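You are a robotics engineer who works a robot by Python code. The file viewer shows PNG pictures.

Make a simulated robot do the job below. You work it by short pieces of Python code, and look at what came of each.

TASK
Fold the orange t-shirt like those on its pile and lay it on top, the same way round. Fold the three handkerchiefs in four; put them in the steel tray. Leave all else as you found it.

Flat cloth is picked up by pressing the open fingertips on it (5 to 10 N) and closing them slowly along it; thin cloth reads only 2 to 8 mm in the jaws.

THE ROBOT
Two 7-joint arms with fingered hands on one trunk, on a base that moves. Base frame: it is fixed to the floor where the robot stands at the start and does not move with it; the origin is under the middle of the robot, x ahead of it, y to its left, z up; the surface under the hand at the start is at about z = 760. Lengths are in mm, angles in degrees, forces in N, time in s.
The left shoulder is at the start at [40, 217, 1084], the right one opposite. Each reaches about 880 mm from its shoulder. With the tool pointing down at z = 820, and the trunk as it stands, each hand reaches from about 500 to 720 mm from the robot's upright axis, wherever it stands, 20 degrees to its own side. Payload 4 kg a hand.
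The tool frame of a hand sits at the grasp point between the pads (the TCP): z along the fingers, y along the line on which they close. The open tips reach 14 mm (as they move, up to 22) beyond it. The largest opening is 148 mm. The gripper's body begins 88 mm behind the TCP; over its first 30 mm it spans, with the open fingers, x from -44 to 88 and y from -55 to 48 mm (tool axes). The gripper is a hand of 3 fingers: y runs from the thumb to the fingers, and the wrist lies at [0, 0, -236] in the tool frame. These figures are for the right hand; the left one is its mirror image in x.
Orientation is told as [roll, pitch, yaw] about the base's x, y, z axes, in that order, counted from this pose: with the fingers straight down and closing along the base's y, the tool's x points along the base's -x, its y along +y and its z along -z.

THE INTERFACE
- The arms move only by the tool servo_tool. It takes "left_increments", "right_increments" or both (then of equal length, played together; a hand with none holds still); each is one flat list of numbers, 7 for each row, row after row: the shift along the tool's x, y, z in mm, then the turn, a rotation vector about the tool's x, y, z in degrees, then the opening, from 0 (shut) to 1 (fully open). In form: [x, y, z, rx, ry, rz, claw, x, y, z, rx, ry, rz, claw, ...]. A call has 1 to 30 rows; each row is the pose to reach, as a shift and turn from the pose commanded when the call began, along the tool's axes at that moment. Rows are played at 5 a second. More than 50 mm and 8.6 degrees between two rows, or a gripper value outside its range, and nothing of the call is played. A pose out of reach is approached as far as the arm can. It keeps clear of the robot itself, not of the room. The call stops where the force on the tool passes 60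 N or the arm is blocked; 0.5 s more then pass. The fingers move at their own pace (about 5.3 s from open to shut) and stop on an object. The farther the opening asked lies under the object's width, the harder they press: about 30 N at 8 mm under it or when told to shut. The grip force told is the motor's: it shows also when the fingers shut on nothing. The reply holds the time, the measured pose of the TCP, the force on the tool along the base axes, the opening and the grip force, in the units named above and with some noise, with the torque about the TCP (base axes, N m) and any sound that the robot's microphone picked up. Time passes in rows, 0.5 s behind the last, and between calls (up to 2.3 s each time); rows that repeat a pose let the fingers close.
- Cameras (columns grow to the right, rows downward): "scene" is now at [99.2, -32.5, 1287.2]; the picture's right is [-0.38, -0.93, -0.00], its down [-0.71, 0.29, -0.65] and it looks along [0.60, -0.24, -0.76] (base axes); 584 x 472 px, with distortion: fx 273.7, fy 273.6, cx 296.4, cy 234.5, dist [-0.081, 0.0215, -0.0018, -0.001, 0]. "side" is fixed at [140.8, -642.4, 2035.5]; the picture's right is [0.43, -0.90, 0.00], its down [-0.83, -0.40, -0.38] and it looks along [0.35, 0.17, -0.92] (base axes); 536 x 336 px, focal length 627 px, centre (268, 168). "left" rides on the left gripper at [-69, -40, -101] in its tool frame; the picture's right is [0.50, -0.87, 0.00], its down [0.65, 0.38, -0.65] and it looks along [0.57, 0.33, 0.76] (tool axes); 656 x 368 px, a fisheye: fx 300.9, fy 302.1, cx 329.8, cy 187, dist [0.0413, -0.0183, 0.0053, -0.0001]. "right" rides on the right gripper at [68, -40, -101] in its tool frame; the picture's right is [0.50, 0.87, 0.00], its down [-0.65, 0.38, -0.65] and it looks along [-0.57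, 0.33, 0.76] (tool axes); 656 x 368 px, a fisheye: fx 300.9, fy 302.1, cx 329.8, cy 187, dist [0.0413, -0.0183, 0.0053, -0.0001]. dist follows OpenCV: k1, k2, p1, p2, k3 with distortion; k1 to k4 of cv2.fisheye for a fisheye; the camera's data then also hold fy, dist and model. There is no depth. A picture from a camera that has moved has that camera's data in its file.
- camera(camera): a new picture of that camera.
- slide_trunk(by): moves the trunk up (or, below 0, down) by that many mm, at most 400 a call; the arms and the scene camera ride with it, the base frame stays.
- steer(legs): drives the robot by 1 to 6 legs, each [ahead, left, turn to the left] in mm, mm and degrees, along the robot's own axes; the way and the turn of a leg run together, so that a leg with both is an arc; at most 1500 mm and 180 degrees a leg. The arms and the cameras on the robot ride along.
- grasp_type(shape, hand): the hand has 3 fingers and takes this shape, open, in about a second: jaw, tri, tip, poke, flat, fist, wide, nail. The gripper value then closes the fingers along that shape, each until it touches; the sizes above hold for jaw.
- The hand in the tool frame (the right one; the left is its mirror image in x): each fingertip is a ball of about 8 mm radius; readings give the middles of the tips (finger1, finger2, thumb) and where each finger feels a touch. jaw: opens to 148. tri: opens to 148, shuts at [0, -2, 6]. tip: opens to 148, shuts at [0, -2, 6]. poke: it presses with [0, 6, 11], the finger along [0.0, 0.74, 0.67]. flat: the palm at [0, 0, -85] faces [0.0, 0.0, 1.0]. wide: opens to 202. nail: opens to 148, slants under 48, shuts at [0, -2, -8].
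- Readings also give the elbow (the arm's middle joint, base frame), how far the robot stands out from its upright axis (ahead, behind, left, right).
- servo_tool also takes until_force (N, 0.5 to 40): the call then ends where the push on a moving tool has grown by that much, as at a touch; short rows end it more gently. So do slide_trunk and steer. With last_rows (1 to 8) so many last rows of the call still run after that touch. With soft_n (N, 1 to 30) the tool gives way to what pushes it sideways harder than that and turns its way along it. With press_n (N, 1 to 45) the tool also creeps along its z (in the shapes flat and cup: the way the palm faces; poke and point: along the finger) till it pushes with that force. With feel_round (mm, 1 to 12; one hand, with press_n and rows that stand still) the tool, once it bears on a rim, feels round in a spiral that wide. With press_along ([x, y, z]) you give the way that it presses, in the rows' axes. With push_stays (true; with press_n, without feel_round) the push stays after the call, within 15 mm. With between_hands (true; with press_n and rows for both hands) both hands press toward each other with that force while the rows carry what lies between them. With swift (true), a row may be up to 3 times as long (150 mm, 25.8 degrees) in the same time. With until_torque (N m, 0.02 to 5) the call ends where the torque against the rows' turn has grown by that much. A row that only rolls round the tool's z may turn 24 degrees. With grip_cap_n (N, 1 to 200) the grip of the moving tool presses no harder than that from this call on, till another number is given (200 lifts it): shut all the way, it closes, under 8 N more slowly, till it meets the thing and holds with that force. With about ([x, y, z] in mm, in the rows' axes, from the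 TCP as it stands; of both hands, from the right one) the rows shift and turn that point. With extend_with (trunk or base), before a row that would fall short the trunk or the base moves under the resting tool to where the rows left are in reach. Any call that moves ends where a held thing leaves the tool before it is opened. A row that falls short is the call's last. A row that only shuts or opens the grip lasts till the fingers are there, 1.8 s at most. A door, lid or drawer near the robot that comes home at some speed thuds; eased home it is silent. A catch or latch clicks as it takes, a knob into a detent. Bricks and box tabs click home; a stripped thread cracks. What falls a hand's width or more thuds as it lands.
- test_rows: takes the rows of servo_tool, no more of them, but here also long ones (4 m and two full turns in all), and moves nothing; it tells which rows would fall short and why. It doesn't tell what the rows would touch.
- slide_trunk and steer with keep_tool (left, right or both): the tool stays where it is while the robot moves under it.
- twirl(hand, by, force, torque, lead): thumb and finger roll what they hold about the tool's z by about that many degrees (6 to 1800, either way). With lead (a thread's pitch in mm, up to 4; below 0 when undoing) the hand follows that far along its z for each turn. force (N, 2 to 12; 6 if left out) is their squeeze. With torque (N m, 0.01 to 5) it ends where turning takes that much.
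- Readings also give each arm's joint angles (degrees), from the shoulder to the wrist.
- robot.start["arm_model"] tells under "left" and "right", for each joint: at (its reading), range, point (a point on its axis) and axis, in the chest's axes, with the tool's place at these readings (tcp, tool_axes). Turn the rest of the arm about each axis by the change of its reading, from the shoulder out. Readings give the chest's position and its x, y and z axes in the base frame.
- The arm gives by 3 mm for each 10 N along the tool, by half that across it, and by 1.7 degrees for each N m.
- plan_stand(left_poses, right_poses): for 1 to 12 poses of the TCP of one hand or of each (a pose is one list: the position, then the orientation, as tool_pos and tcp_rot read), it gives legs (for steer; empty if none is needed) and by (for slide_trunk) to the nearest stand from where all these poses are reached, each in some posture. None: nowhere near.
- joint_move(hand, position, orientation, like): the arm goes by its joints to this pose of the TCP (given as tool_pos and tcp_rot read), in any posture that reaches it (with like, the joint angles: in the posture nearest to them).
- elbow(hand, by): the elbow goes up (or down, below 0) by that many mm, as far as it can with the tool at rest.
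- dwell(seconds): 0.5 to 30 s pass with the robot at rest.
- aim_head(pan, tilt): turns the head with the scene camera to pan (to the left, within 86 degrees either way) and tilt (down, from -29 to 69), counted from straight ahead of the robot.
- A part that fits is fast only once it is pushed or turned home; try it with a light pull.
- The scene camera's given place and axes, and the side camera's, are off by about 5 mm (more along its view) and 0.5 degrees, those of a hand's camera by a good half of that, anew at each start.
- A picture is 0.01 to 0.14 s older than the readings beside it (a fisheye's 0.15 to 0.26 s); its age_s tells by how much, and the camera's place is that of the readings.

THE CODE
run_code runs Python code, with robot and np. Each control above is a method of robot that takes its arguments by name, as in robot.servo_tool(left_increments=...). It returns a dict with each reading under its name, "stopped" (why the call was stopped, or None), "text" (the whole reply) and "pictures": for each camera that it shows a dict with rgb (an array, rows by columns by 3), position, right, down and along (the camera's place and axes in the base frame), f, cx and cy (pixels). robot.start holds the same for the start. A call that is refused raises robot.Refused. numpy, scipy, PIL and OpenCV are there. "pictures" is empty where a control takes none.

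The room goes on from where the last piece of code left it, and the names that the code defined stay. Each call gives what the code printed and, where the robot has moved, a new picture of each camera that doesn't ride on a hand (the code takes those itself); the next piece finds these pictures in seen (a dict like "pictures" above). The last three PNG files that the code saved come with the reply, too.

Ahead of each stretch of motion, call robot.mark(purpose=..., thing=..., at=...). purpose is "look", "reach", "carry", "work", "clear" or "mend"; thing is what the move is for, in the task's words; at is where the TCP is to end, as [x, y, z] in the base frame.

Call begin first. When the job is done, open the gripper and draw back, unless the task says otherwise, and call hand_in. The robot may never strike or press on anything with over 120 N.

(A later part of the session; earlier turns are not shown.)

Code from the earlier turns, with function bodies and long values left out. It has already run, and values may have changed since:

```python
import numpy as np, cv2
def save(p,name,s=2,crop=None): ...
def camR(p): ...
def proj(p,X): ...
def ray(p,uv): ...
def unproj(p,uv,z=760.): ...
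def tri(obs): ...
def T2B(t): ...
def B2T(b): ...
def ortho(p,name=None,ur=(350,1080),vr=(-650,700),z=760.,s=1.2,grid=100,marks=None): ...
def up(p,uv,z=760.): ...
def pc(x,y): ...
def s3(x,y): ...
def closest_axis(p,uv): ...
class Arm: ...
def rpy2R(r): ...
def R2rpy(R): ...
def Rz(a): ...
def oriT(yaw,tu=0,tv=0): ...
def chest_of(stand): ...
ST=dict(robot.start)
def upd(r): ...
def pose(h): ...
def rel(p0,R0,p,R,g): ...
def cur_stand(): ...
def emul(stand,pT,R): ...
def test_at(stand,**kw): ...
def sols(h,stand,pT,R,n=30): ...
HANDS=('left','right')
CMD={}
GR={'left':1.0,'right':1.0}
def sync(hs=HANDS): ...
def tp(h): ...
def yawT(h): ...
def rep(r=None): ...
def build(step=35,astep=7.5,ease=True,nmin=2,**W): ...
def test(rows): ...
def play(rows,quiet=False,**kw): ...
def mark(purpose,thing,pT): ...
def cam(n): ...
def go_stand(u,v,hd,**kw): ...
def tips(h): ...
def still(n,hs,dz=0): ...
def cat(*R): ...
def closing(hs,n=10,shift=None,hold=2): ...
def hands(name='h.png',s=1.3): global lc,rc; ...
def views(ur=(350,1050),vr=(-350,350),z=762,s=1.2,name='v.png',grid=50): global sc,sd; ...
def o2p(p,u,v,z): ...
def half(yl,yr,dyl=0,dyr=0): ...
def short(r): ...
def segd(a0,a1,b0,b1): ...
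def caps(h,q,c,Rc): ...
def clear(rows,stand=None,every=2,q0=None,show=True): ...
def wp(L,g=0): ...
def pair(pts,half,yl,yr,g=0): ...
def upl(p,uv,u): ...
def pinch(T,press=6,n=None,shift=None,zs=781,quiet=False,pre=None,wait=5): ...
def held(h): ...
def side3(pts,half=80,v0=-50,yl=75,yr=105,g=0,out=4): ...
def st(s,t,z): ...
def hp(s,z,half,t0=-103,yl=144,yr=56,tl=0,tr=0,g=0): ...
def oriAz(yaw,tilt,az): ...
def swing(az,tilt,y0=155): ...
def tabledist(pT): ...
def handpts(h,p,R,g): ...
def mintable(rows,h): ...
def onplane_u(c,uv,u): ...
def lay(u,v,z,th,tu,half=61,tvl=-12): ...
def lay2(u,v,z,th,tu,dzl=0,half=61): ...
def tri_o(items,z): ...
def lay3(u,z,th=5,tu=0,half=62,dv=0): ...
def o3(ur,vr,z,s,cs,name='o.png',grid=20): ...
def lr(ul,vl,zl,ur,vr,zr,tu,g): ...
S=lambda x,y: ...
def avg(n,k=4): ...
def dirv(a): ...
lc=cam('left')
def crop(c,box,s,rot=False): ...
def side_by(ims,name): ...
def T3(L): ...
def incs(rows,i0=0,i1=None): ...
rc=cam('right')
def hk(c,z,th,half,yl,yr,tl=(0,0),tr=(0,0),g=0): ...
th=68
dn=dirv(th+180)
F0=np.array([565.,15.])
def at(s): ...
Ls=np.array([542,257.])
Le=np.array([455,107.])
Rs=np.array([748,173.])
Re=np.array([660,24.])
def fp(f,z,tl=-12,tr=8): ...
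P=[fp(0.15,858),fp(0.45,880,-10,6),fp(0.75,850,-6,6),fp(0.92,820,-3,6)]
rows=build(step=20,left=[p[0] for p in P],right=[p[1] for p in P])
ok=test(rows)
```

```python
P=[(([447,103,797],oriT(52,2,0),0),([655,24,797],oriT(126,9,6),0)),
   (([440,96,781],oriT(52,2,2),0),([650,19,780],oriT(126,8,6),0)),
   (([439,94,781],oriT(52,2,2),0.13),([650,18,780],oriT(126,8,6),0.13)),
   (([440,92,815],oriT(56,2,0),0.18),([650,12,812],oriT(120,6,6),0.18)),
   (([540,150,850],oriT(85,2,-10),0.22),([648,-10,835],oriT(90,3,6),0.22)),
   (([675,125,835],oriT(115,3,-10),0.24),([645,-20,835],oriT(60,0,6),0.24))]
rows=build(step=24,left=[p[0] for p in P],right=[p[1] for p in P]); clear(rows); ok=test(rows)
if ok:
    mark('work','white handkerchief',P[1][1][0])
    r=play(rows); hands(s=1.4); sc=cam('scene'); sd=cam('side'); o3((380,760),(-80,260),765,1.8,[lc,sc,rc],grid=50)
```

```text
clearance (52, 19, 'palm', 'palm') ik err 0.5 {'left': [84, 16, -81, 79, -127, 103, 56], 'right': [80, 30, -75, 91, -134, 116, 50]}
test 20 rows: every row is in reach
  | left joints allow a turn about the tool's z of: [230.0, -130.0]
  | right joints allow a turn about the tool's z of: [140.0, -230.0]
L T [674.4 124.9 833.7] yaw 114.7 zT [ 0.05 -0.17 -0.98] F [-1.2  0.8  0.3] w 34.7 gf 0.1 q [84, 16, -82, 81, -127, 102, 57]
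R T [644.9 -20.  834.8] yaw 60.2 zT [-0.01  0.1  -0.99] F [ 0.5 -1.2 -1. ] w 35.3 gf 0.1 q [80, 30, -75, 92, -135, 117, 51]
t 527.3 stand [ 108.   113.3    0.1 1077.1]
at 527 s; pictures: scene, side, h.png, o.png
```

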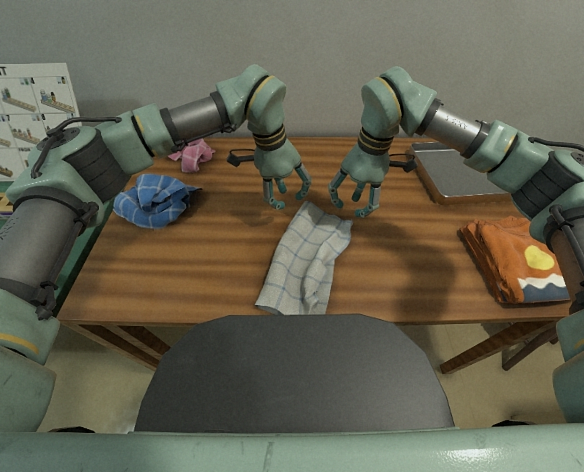

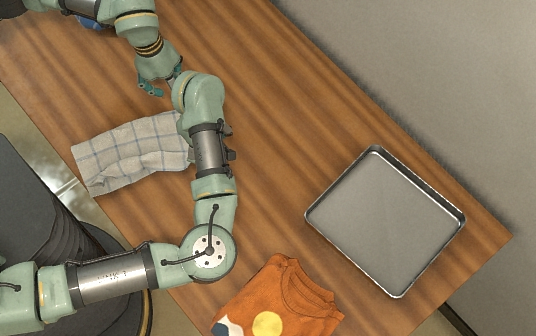

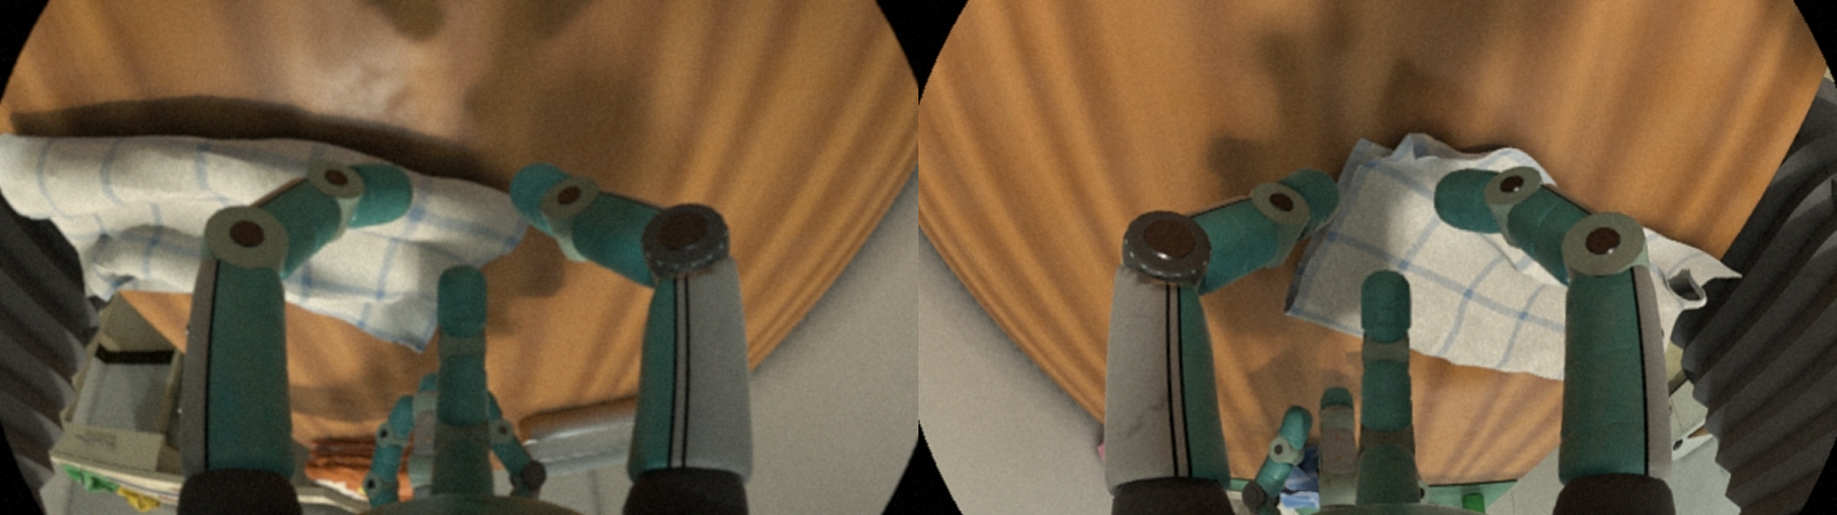

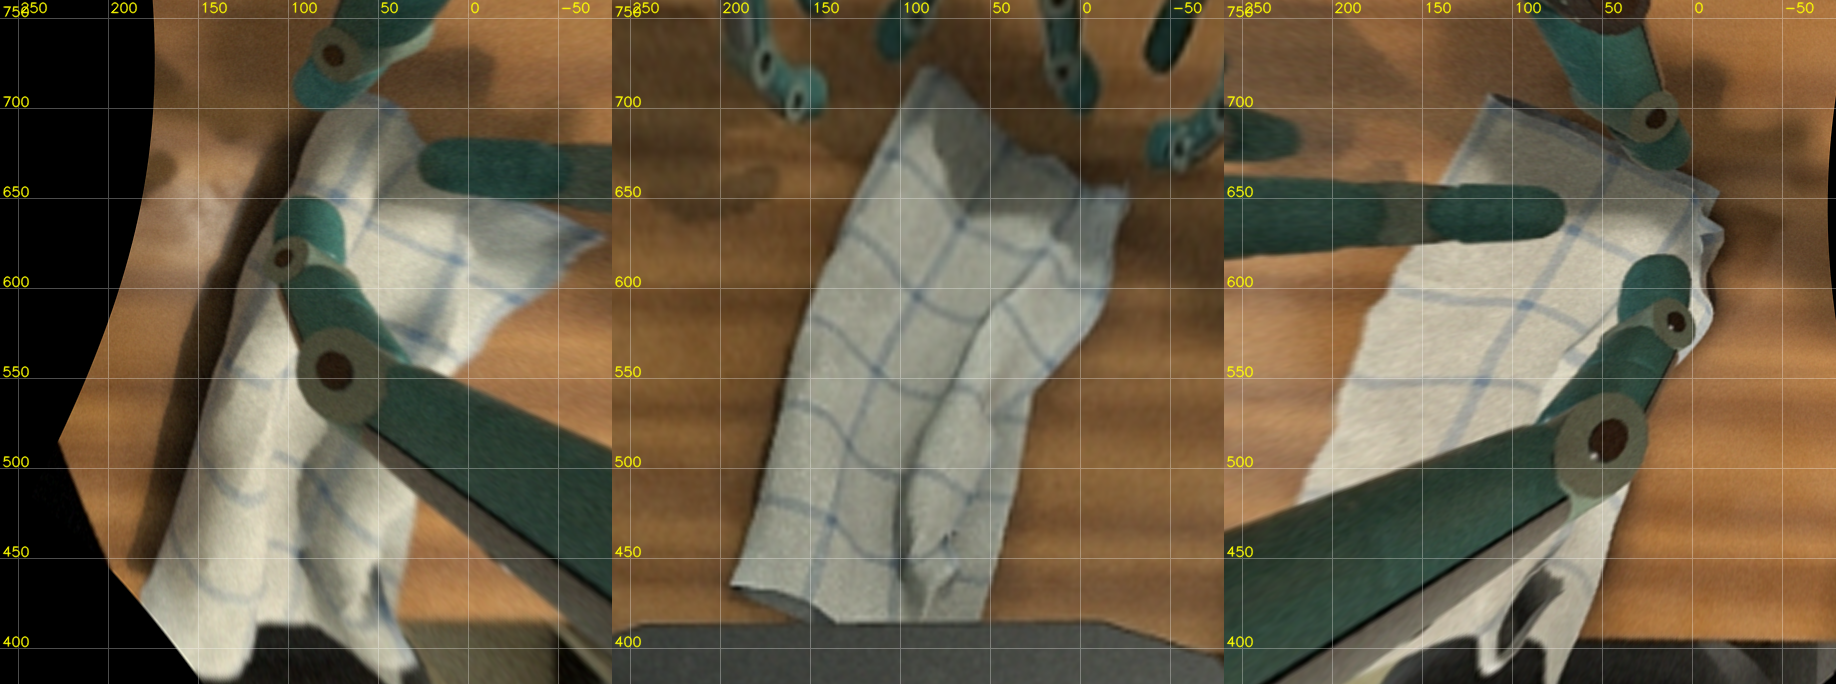

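```python
sd=avg('side',3); sc=avg('scene',3); rc=avg('right',2); lc=avg('left',2)
o3((360,740),(-60,240),770,2.6,[sd,sc])
side_by([crop(rc,(240,60,620,290),2.6),crop(lc,(0,70,400,270),2.2)],'s.png')
```

```text
at 527 s; pictures: o.png, s.png
```

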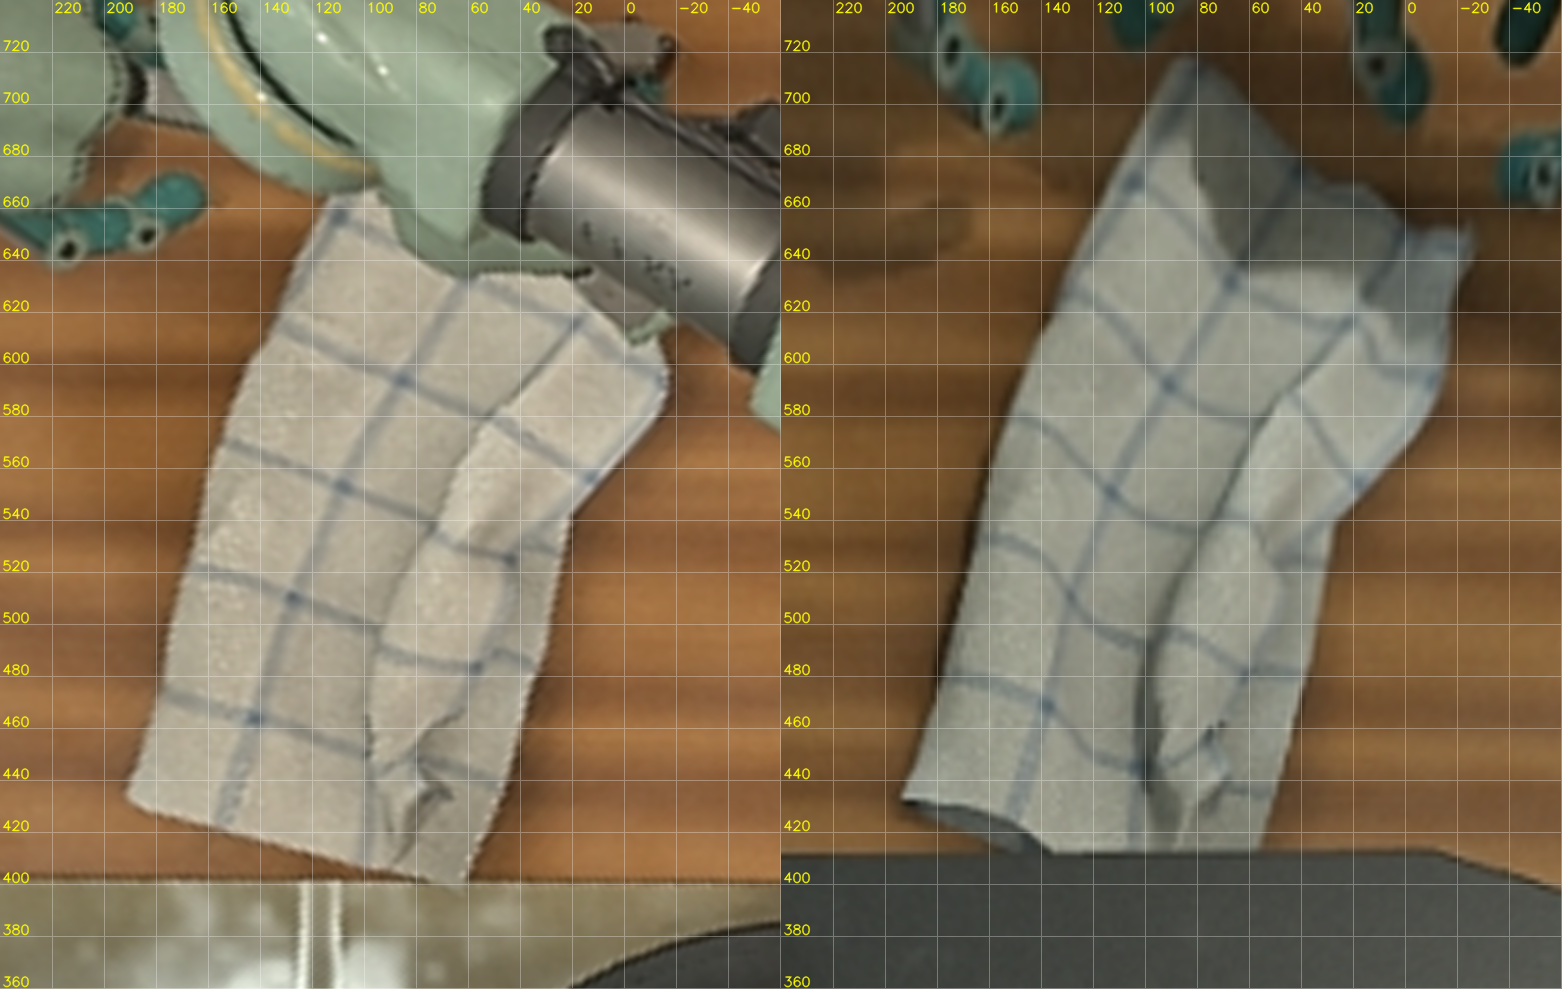

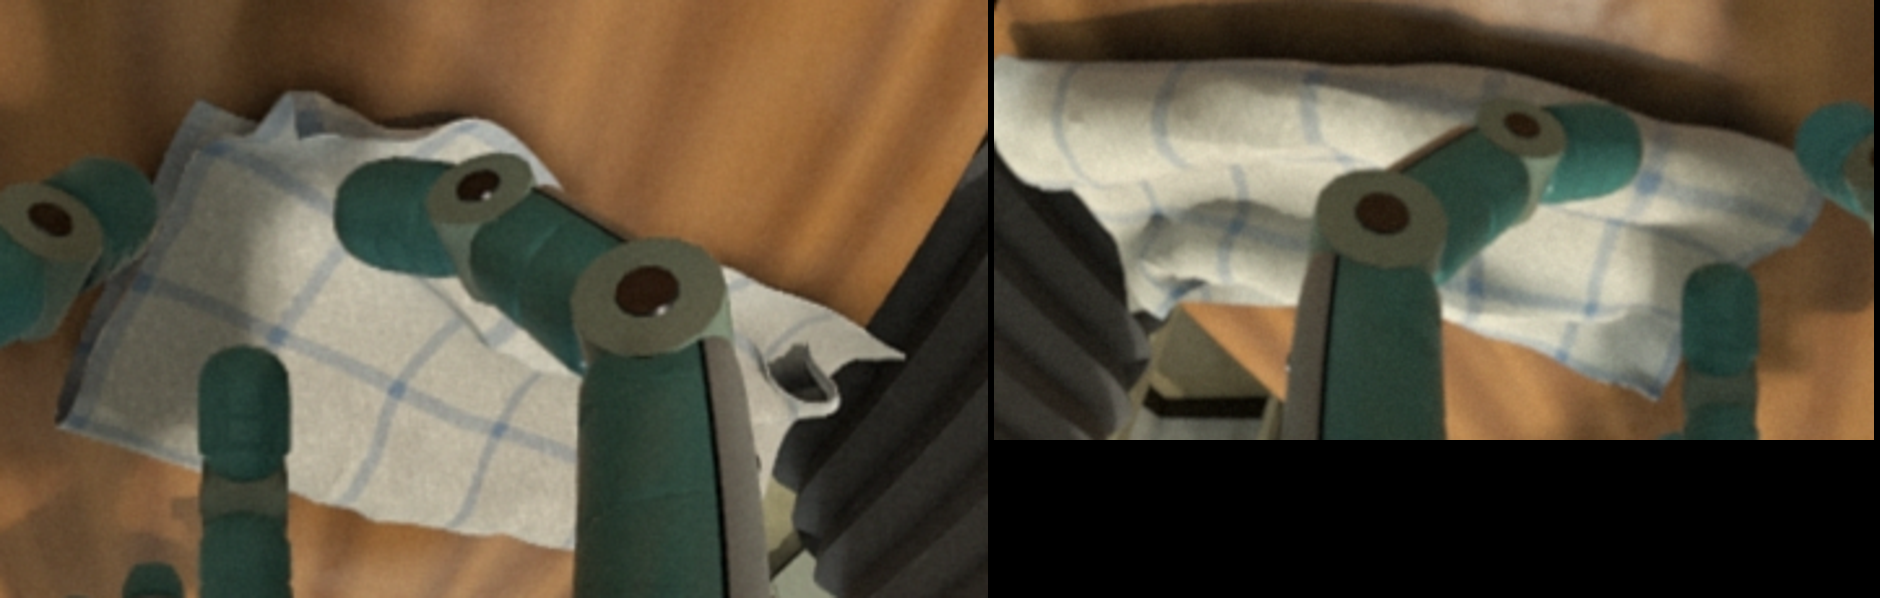

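```python
RC=lambda x,y:(240+x/2.6,60+y/2.6); LC=lambda x,y:((x-994)/2.2,70+y/2.2)
print('fold corner',T3([(rc,RC(62,425)),(lc,LC(1822,205))]),T3([(rc,RC(62,425)),(sc,np.ravel(proj(sc,T2B([718,83,770]))))]))
print('cross',T3([(lc,LC(1648,182)),(sd,np.ravel(proj(sd,T2B([657,110,770]))))]))
print('raw top curl',T3([(rc,RC(300,93)),(lc,LC(1660,398))]), up(rc,RC(198,100),761), up(rc,RC(210,148),764))
def fcaps(h,p,R,g):
    sx=1 if h=='right' else -1; r=8+74*g; C=[]; W=lambda x:p+R@np.array(x,float)
    for a in (-90,30,150):
        d=np.array([np.cos(np.radians(a)),np.sin(np.radians(a)),0]); kr=47+0.45*74*g
        pts=[d*r+[0,0,6],d*kr+[0,0,-32],d*38+[0,0,-92]]
        C+=[(W(pts[0]),W(pts[1]),10),(W(pts[1]),W(pts[2]),12)]
    C+=[(W([0,0,-100]),W([0,0,-135]),48),(W([0,0,-135]),W([0,0,-200]),36),(W([0,0,-236]),W([0,0,-237]),62),(W([sx*40,-23,-118]),W([sx*74,-43,-108]),18)]
    return C
def hclear(rows,other=None):
    N=len(next(iter(rows.values()))); best=(1e9,)
    for i in range(N):
        S={h:(rows[h][i] if h in rows else (*CMD[h],GR[h])) for h in HANDS}
        CL=fcaps('left',*S['left']); CR=fcaps('right',*S['right'])
        for a,A_ in enumerate(CL):
            for b,B_ in enumerate(CR):
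                d=segd(A_[0],A_[1],B_[0],B_[1])-A_[2]-B_[2]
                if d<best[0]: best=(round(d),i,a,b)
    print('hand clearance',best); return best[0]
for tl in (18,24,30):
    rows=build(step=14,left=[([681,93,783],oriAz(155,tl,245),0.22)],right=[([639,13.5,775],oriT(28),0.245)]); hclear(rows); clear(rows); test(rows)
```

```text
fold corner (array([700.,  80., 789.]), [3.1, 3.1]) (array([699.,  84., 787.]), [1.4, 1.4])
cross (array([654.,  99., 792.]), [1.6, 1.6])
raw top curl (array([635., -31., 789.]), [3.1, 3.1]) [[654. -13. 761.]] [[651.  -1. 764.]]
hand clearance (14, 7, 2, 5)
clearance (-4, 7, 'palm', 'palm') ik err 0.2 {'left': [76, 8, -75, 60, -125, 104, 82], 'right': [73, 23, -75, 89, -147, 120, 83]}
test 8 rows: every row is in reach
hand clearance (14, 7, 2, 5)
clearance (0, 7, 'palm', 'palm') ik err 0.2 {'left': [75, 9, -73, 58, -121, 103, 78], 'right': [73, 23, -75, 89, -147, 120, 83]}
test 8 rows: every row is in reach
hand clearance (14, 8, 2, 5)
clearance (4, 8, 'palm', 'palm') ik err 0.2 {'left': [73, 10, -70, 55, -117, 103, 74], 'right': [73, 23, -75, 89, -147, 120, 84]}
test 9 rows: every row is in reach
at 527 s; pictures: scene, side
```

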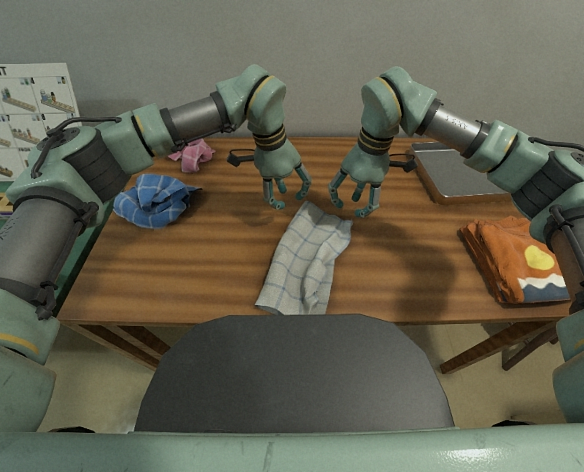

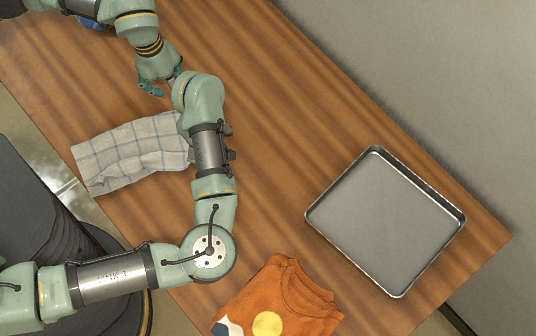

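```python
mark('reach','white handkerchief',(637,10,774))
W=dict(left=[([690,135,828],oriAz(140,20,255),0.22),([696,130,820],oriAz(152,28,248),0.22)],right=[([638,4,812],oriT(42,0,2),0.22),([637,10,790],oriT(35),0.22)])
rows=build(step=16,**W); hclear(rows); ok=test(rows)
if ok:
    r=play(rows,quiet=True)
    r=pinch({'right':(637,10,35,780)},press=9,n=13)
    print(held('right')); hands('h0.png',s=1.4)
    if held('right'):
        mark('work','white handkerchief',(637,8,800))
        r=play(build(step=10,right=[([637,8,800],oriAz(40,12,65),0)])); print(held('right')); hands(s=1.4); sc=cam('scene'); save(sc,'s.png',6,(240,170,380,320))
```

```text
hand clearance (28, 0, 3, 5)
test 8 rows: every row is in reach
  | left_mean force: [-0.16, 0.59, -1.48]
  | right_mean force: [-0.25, -1.39, 8.67]
  | right joints allow a turn about the tool's z of: [100.0, -270.0]
L T [694.4 131.1 818.6] yaw 151.3 zT [-0.18 -0.43 -0.88] F [-0.3  0.7 -1.6] w 32.8 gf 0.0 q [77, 15, -70, 60, -117, 106, 71]
R T [637.1  10.4 771.5] yaw 35.1 zT [ 0. -0. -1.] F [ 0.9 -1.7  9.1] w 15.6 gf 29.9 q [74, 24, -77, 90, -146, 119, 79]
t 537.3 stand [ 108.   113.3    0.1 1077.2]
True
  | right joints allow a turn about the tool's z of: [110.0, -270.0]
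L T [694.8 130.8 818.3] yaw 151.3 zT [-0.18 -0.43 -0.88] F [-0.5  0.2 -2.1] w 32.8 gf 0.1 q [77, 15, -70, 60, -117, 106, 71]
R T [636.5   7.3 799.6] yaw 40.4 zT [ 0.08  0.18 -0.98] F [-0.3 -1.3 -1.6] w 15.5 gf 29.9 q [70, 30, -68, 99, -142, 112, 77]
t 539.0 stand [ 108.   113.3    0.1 1077.1]
True
at 539 s; pictures: scene, side, h0.png, h.png, s.png
```

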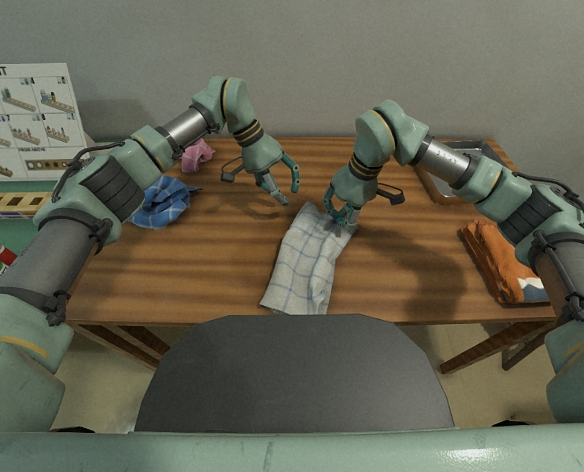

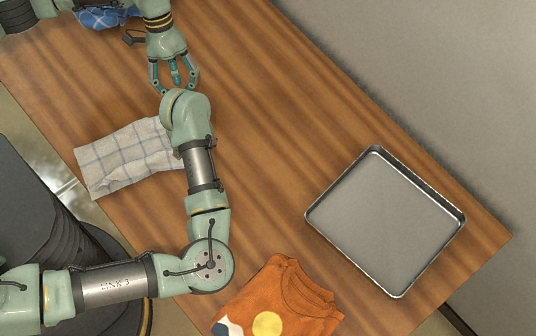

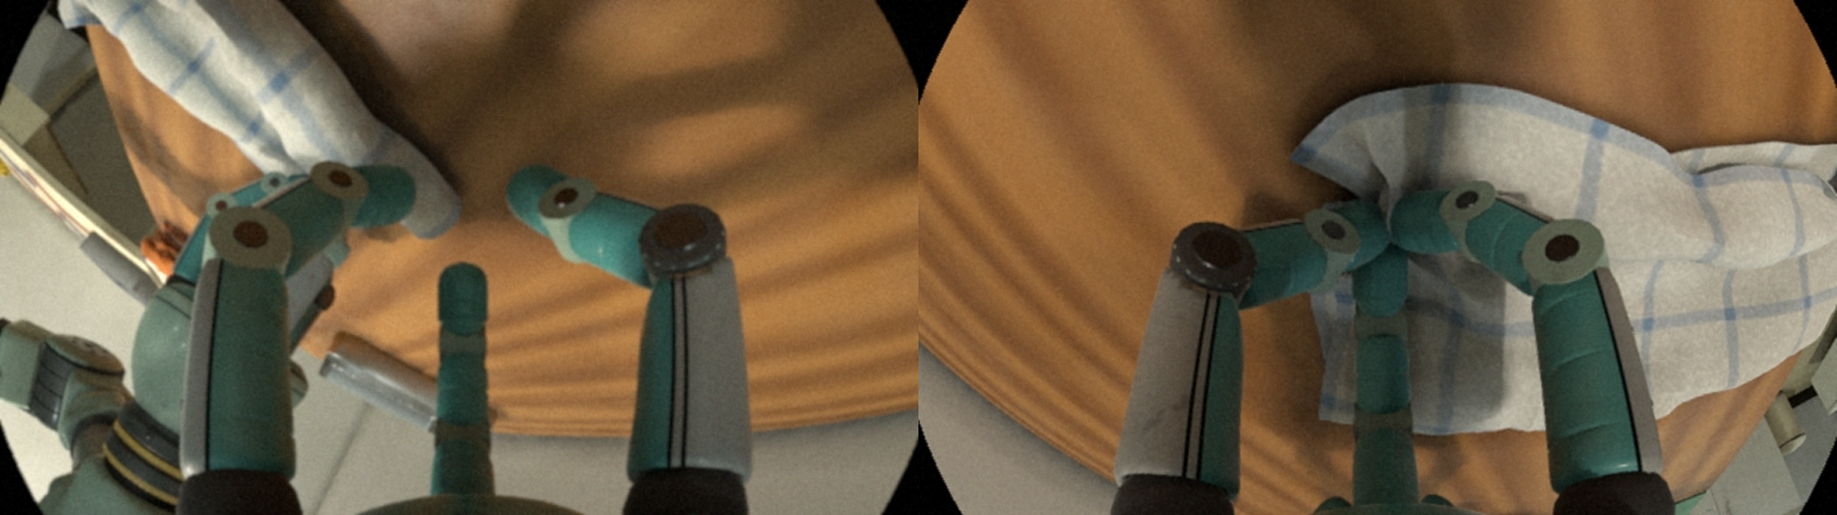

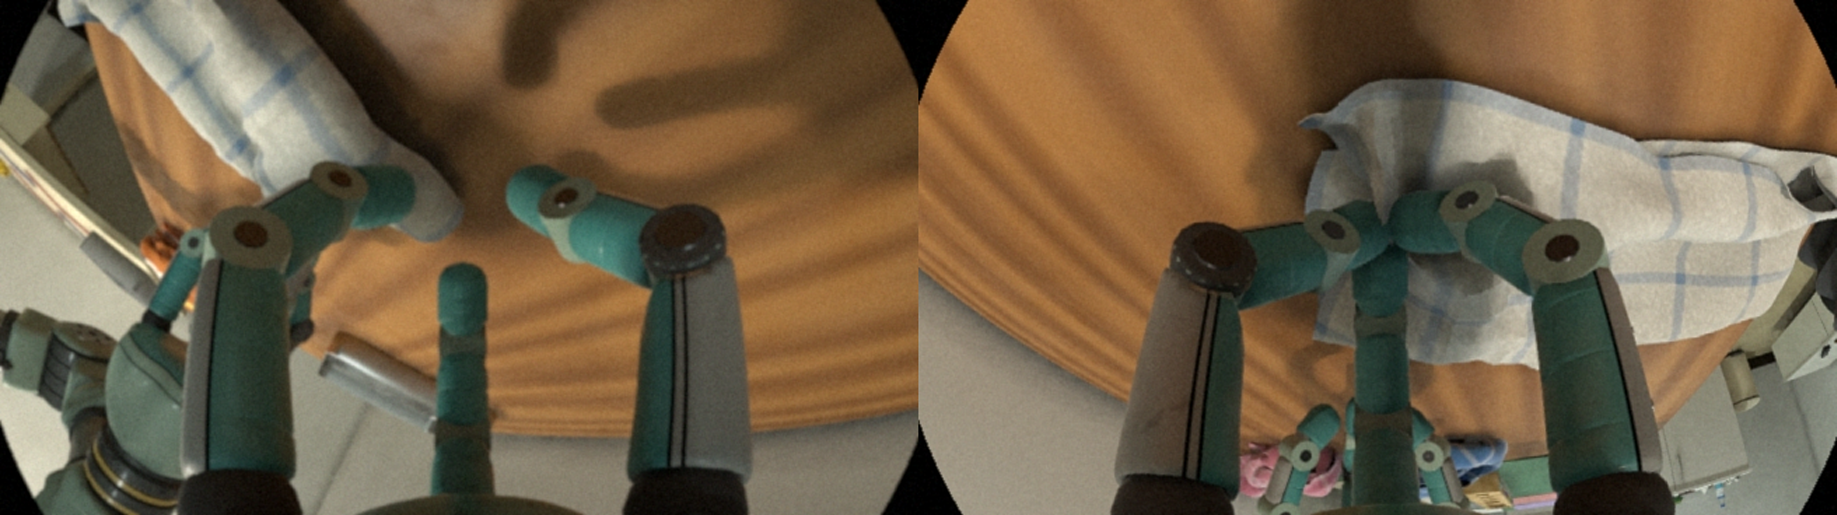

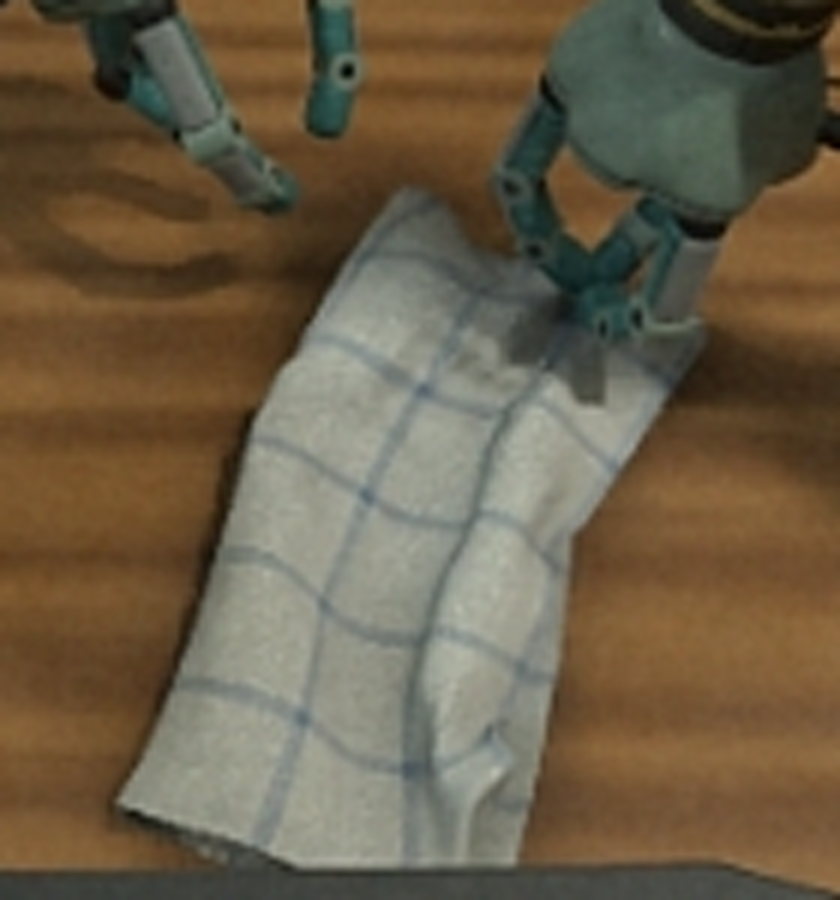

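```python
rc=avg('right',3); sd=avg('side',2); sc=avg('scene',2)
side_by([crop(rc,(230,40,420,280),4),crop(sc,(290,185,370,260),9)],'s.png')
print(up(rc,((1322-918)/1.4,152/1.4),761))
```

```text
[[656.  -3. 761.]]
at 539 s; pictures: s.png
```

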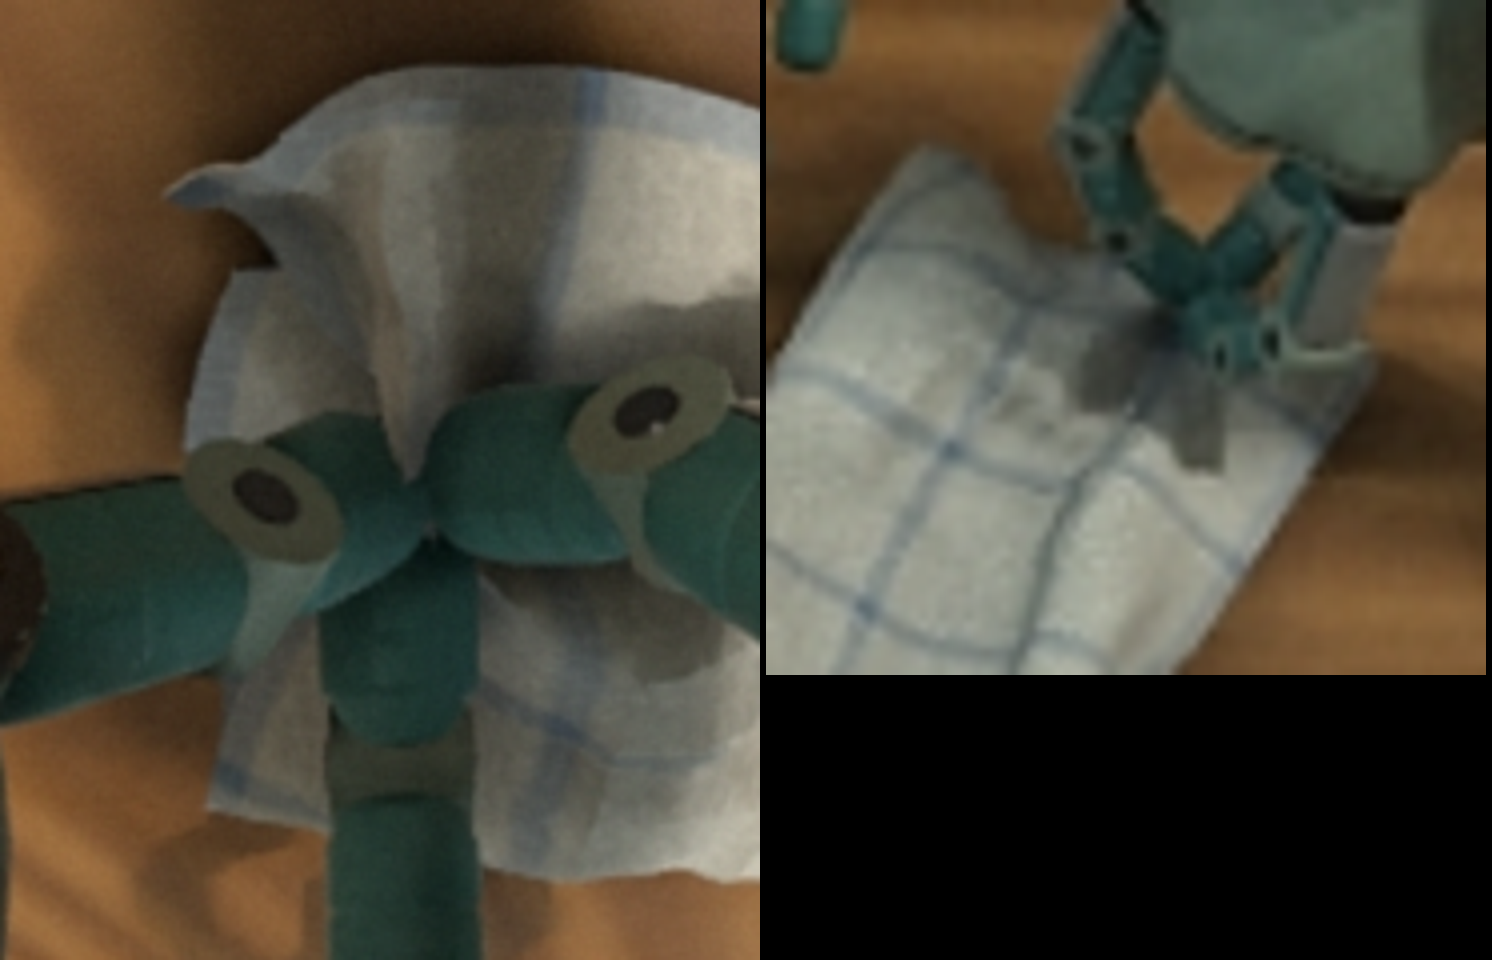

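```python
lc=avg('left',2)
print('fold corner',T3([(rc,(282.5,241.3)),(sc,(308.8,201.1))]),T3([(rc,(282.5,241.3)),(lc,(461/1.4,212/1.4))]))
print('cross',T3([(lc,(283/1.4,77/1.4)),(sc,(240+318/6,170+338/6))]))
o3((380,740),(-60,240),780,2.0,[sd,sc,lc])
```

```text
fold corner (array([698.,  79., 788.]), [0.1, 0.1]) (array([701.,  88., 781.]), [2.7, 2.7])
cross (array([612., 118., 794.]), [0.6, 0.6])
at 539 s; pictures: o.png
```

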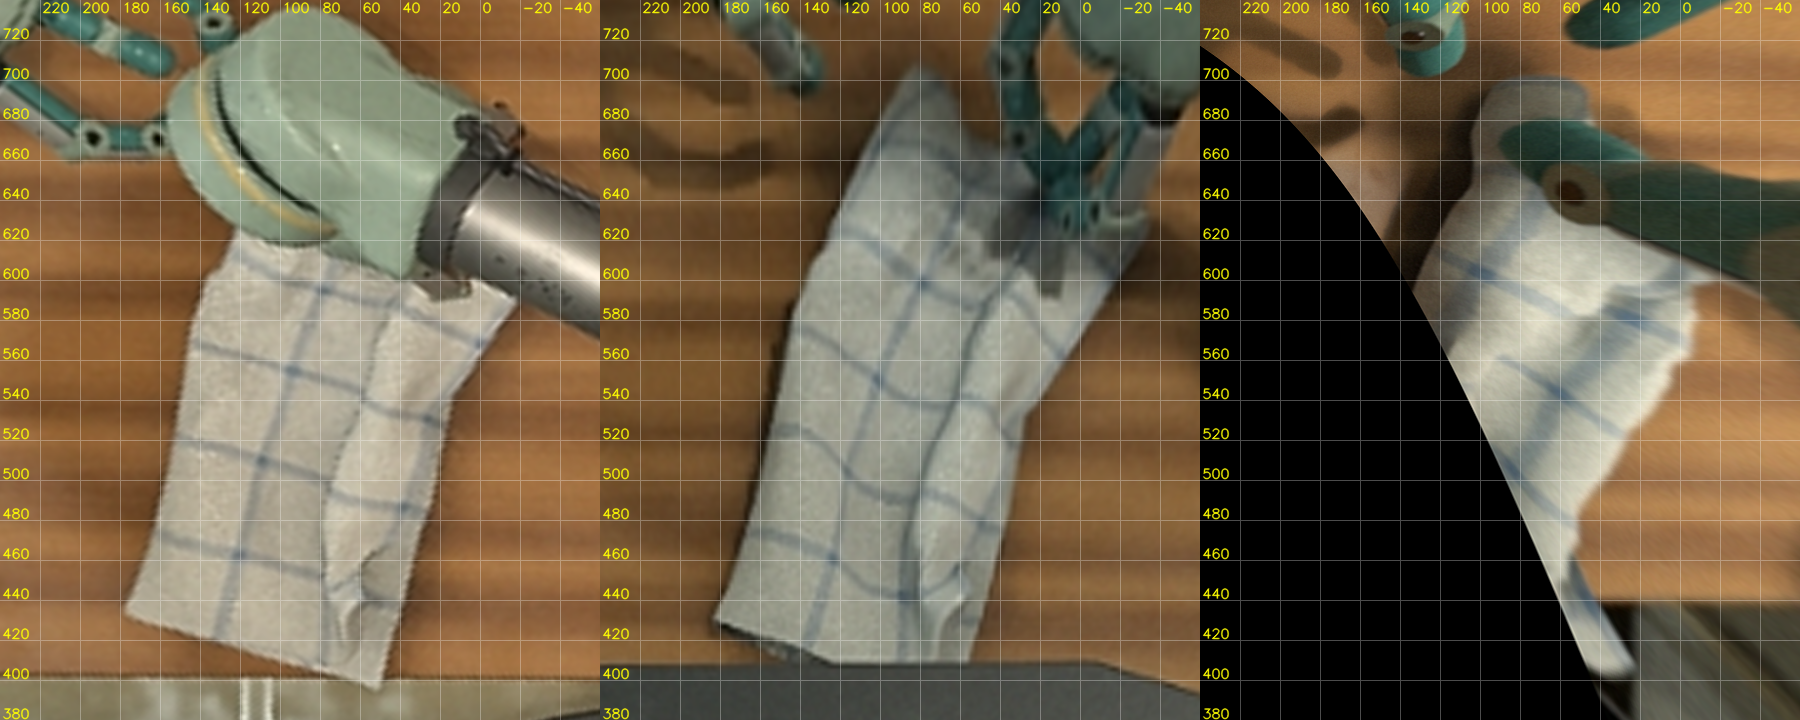

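```python
RL=oriAz(155,38,245); e=np.array([678.5,86,789.5]); out=np.r_[dirv(65),0]
mark('reach','white handkerchief',e)
W=dict(left=[(e+22*out+[0,0,8],oriAz(155,36,245),0.23),(e+4*out,RL,0.23),(e,RL,0.2),(e+[0,0,-1],RL,0.0)])
rows=build(step=12,**W); rows['left']+=[rows['left'][-1]]; print(mintable(rows,'left')); hclear(rows); ok=test(rows)
if ok:
    r=play(rows); print(held('left'),held('right')); hands(s=1.4)
```

```text
{'cam': (64, 12), 'body': (56, 10), 'tip0': (2, 5), 'kn0': (11, 5), 'tip1': (18, 11), 'kn1': (59, 12), 'tip2': (18, 11), 'kn2': (59, 12)}
hand clearance (35, 6, 4, 5)
test 13 rows: every row is in reach
  | left joints allow a turn about the tool's z of: [240.0, -110.0]
L T [677.4  86.9 787.1] yaw 155.1 zT [-0.26 -0.55 -0.79] F [-0.9  1.1 -2. ] w 0.0 gf 30.3 q [71, 11, -66, 54, -113, 103, 71]
R T [636.6   7.5 799.7] yaw 40.4 zT [ 0.08  0.18 -0.98] F [-0.5 -1.6 -1.8] w 15.5 gf 30.5 q [70, 30, -68, 99, -142, 112, 77]
t 544.0 stand [ 108.   113.3    0.1 1077.1]
False True
at 545 s; pictures: scene, side, h.png
```

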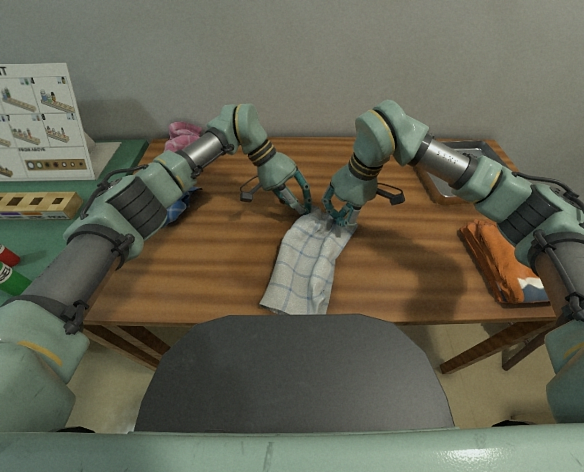

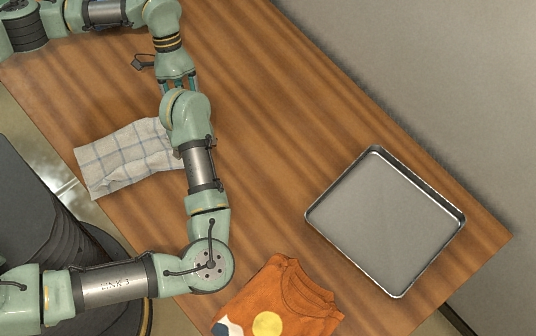

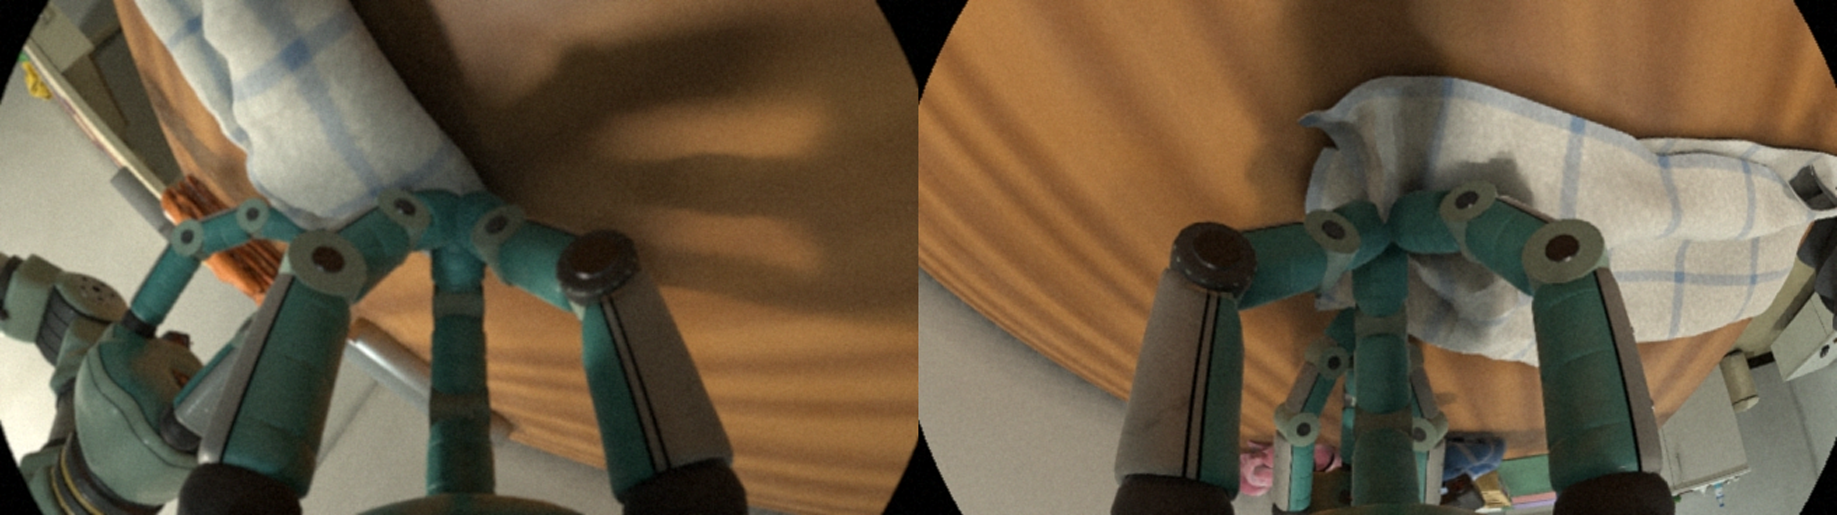

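```python
print(ST['left_fingertips'])
mark('work','white handkerchief',(670,90,810))
r=play(build(step=10,left=[([672,89,810],RL,0)],right=[([631,9,815],oriAz(40,16,65),0)])); print(held('left'),held('right')); hands(s=1.4); sc=cam('scene'); save(sc,'s.png',6,(240,170,380,320))
```

```text
[[-5.2, 3.7, 8.5], [3.6, 3.6, 7.7], [0.4, -3.0, 7.5]]
  | left joints allow a turn about the tool's z of: [240.0, -120.0]
  | right joints allow a turn about the tool's z of: [110.0, -270.0]
L T [670.8  89.7 808.6] yaw 155.1 zT [-0.26 -0.55 -0.79] F [-0.9  0.1 -2.1] w 0.0 gf 12.5 q [72, 13, -66, 59, -112, 104, 74]
R T [630.6   8.6 814.3] yaw 40.9 zT [ 0.11  0.25 -0.96] F [ 0.2 -1.9 -1.8] w 15.5 gf 30.0 q [69, 32, -65, 103, -140, 110, 78]
t 546.8 stand [ 108.   113.3    0.1 1077.1]
False True
at 547 s; pictures: scene, side, h.png, s.png
```

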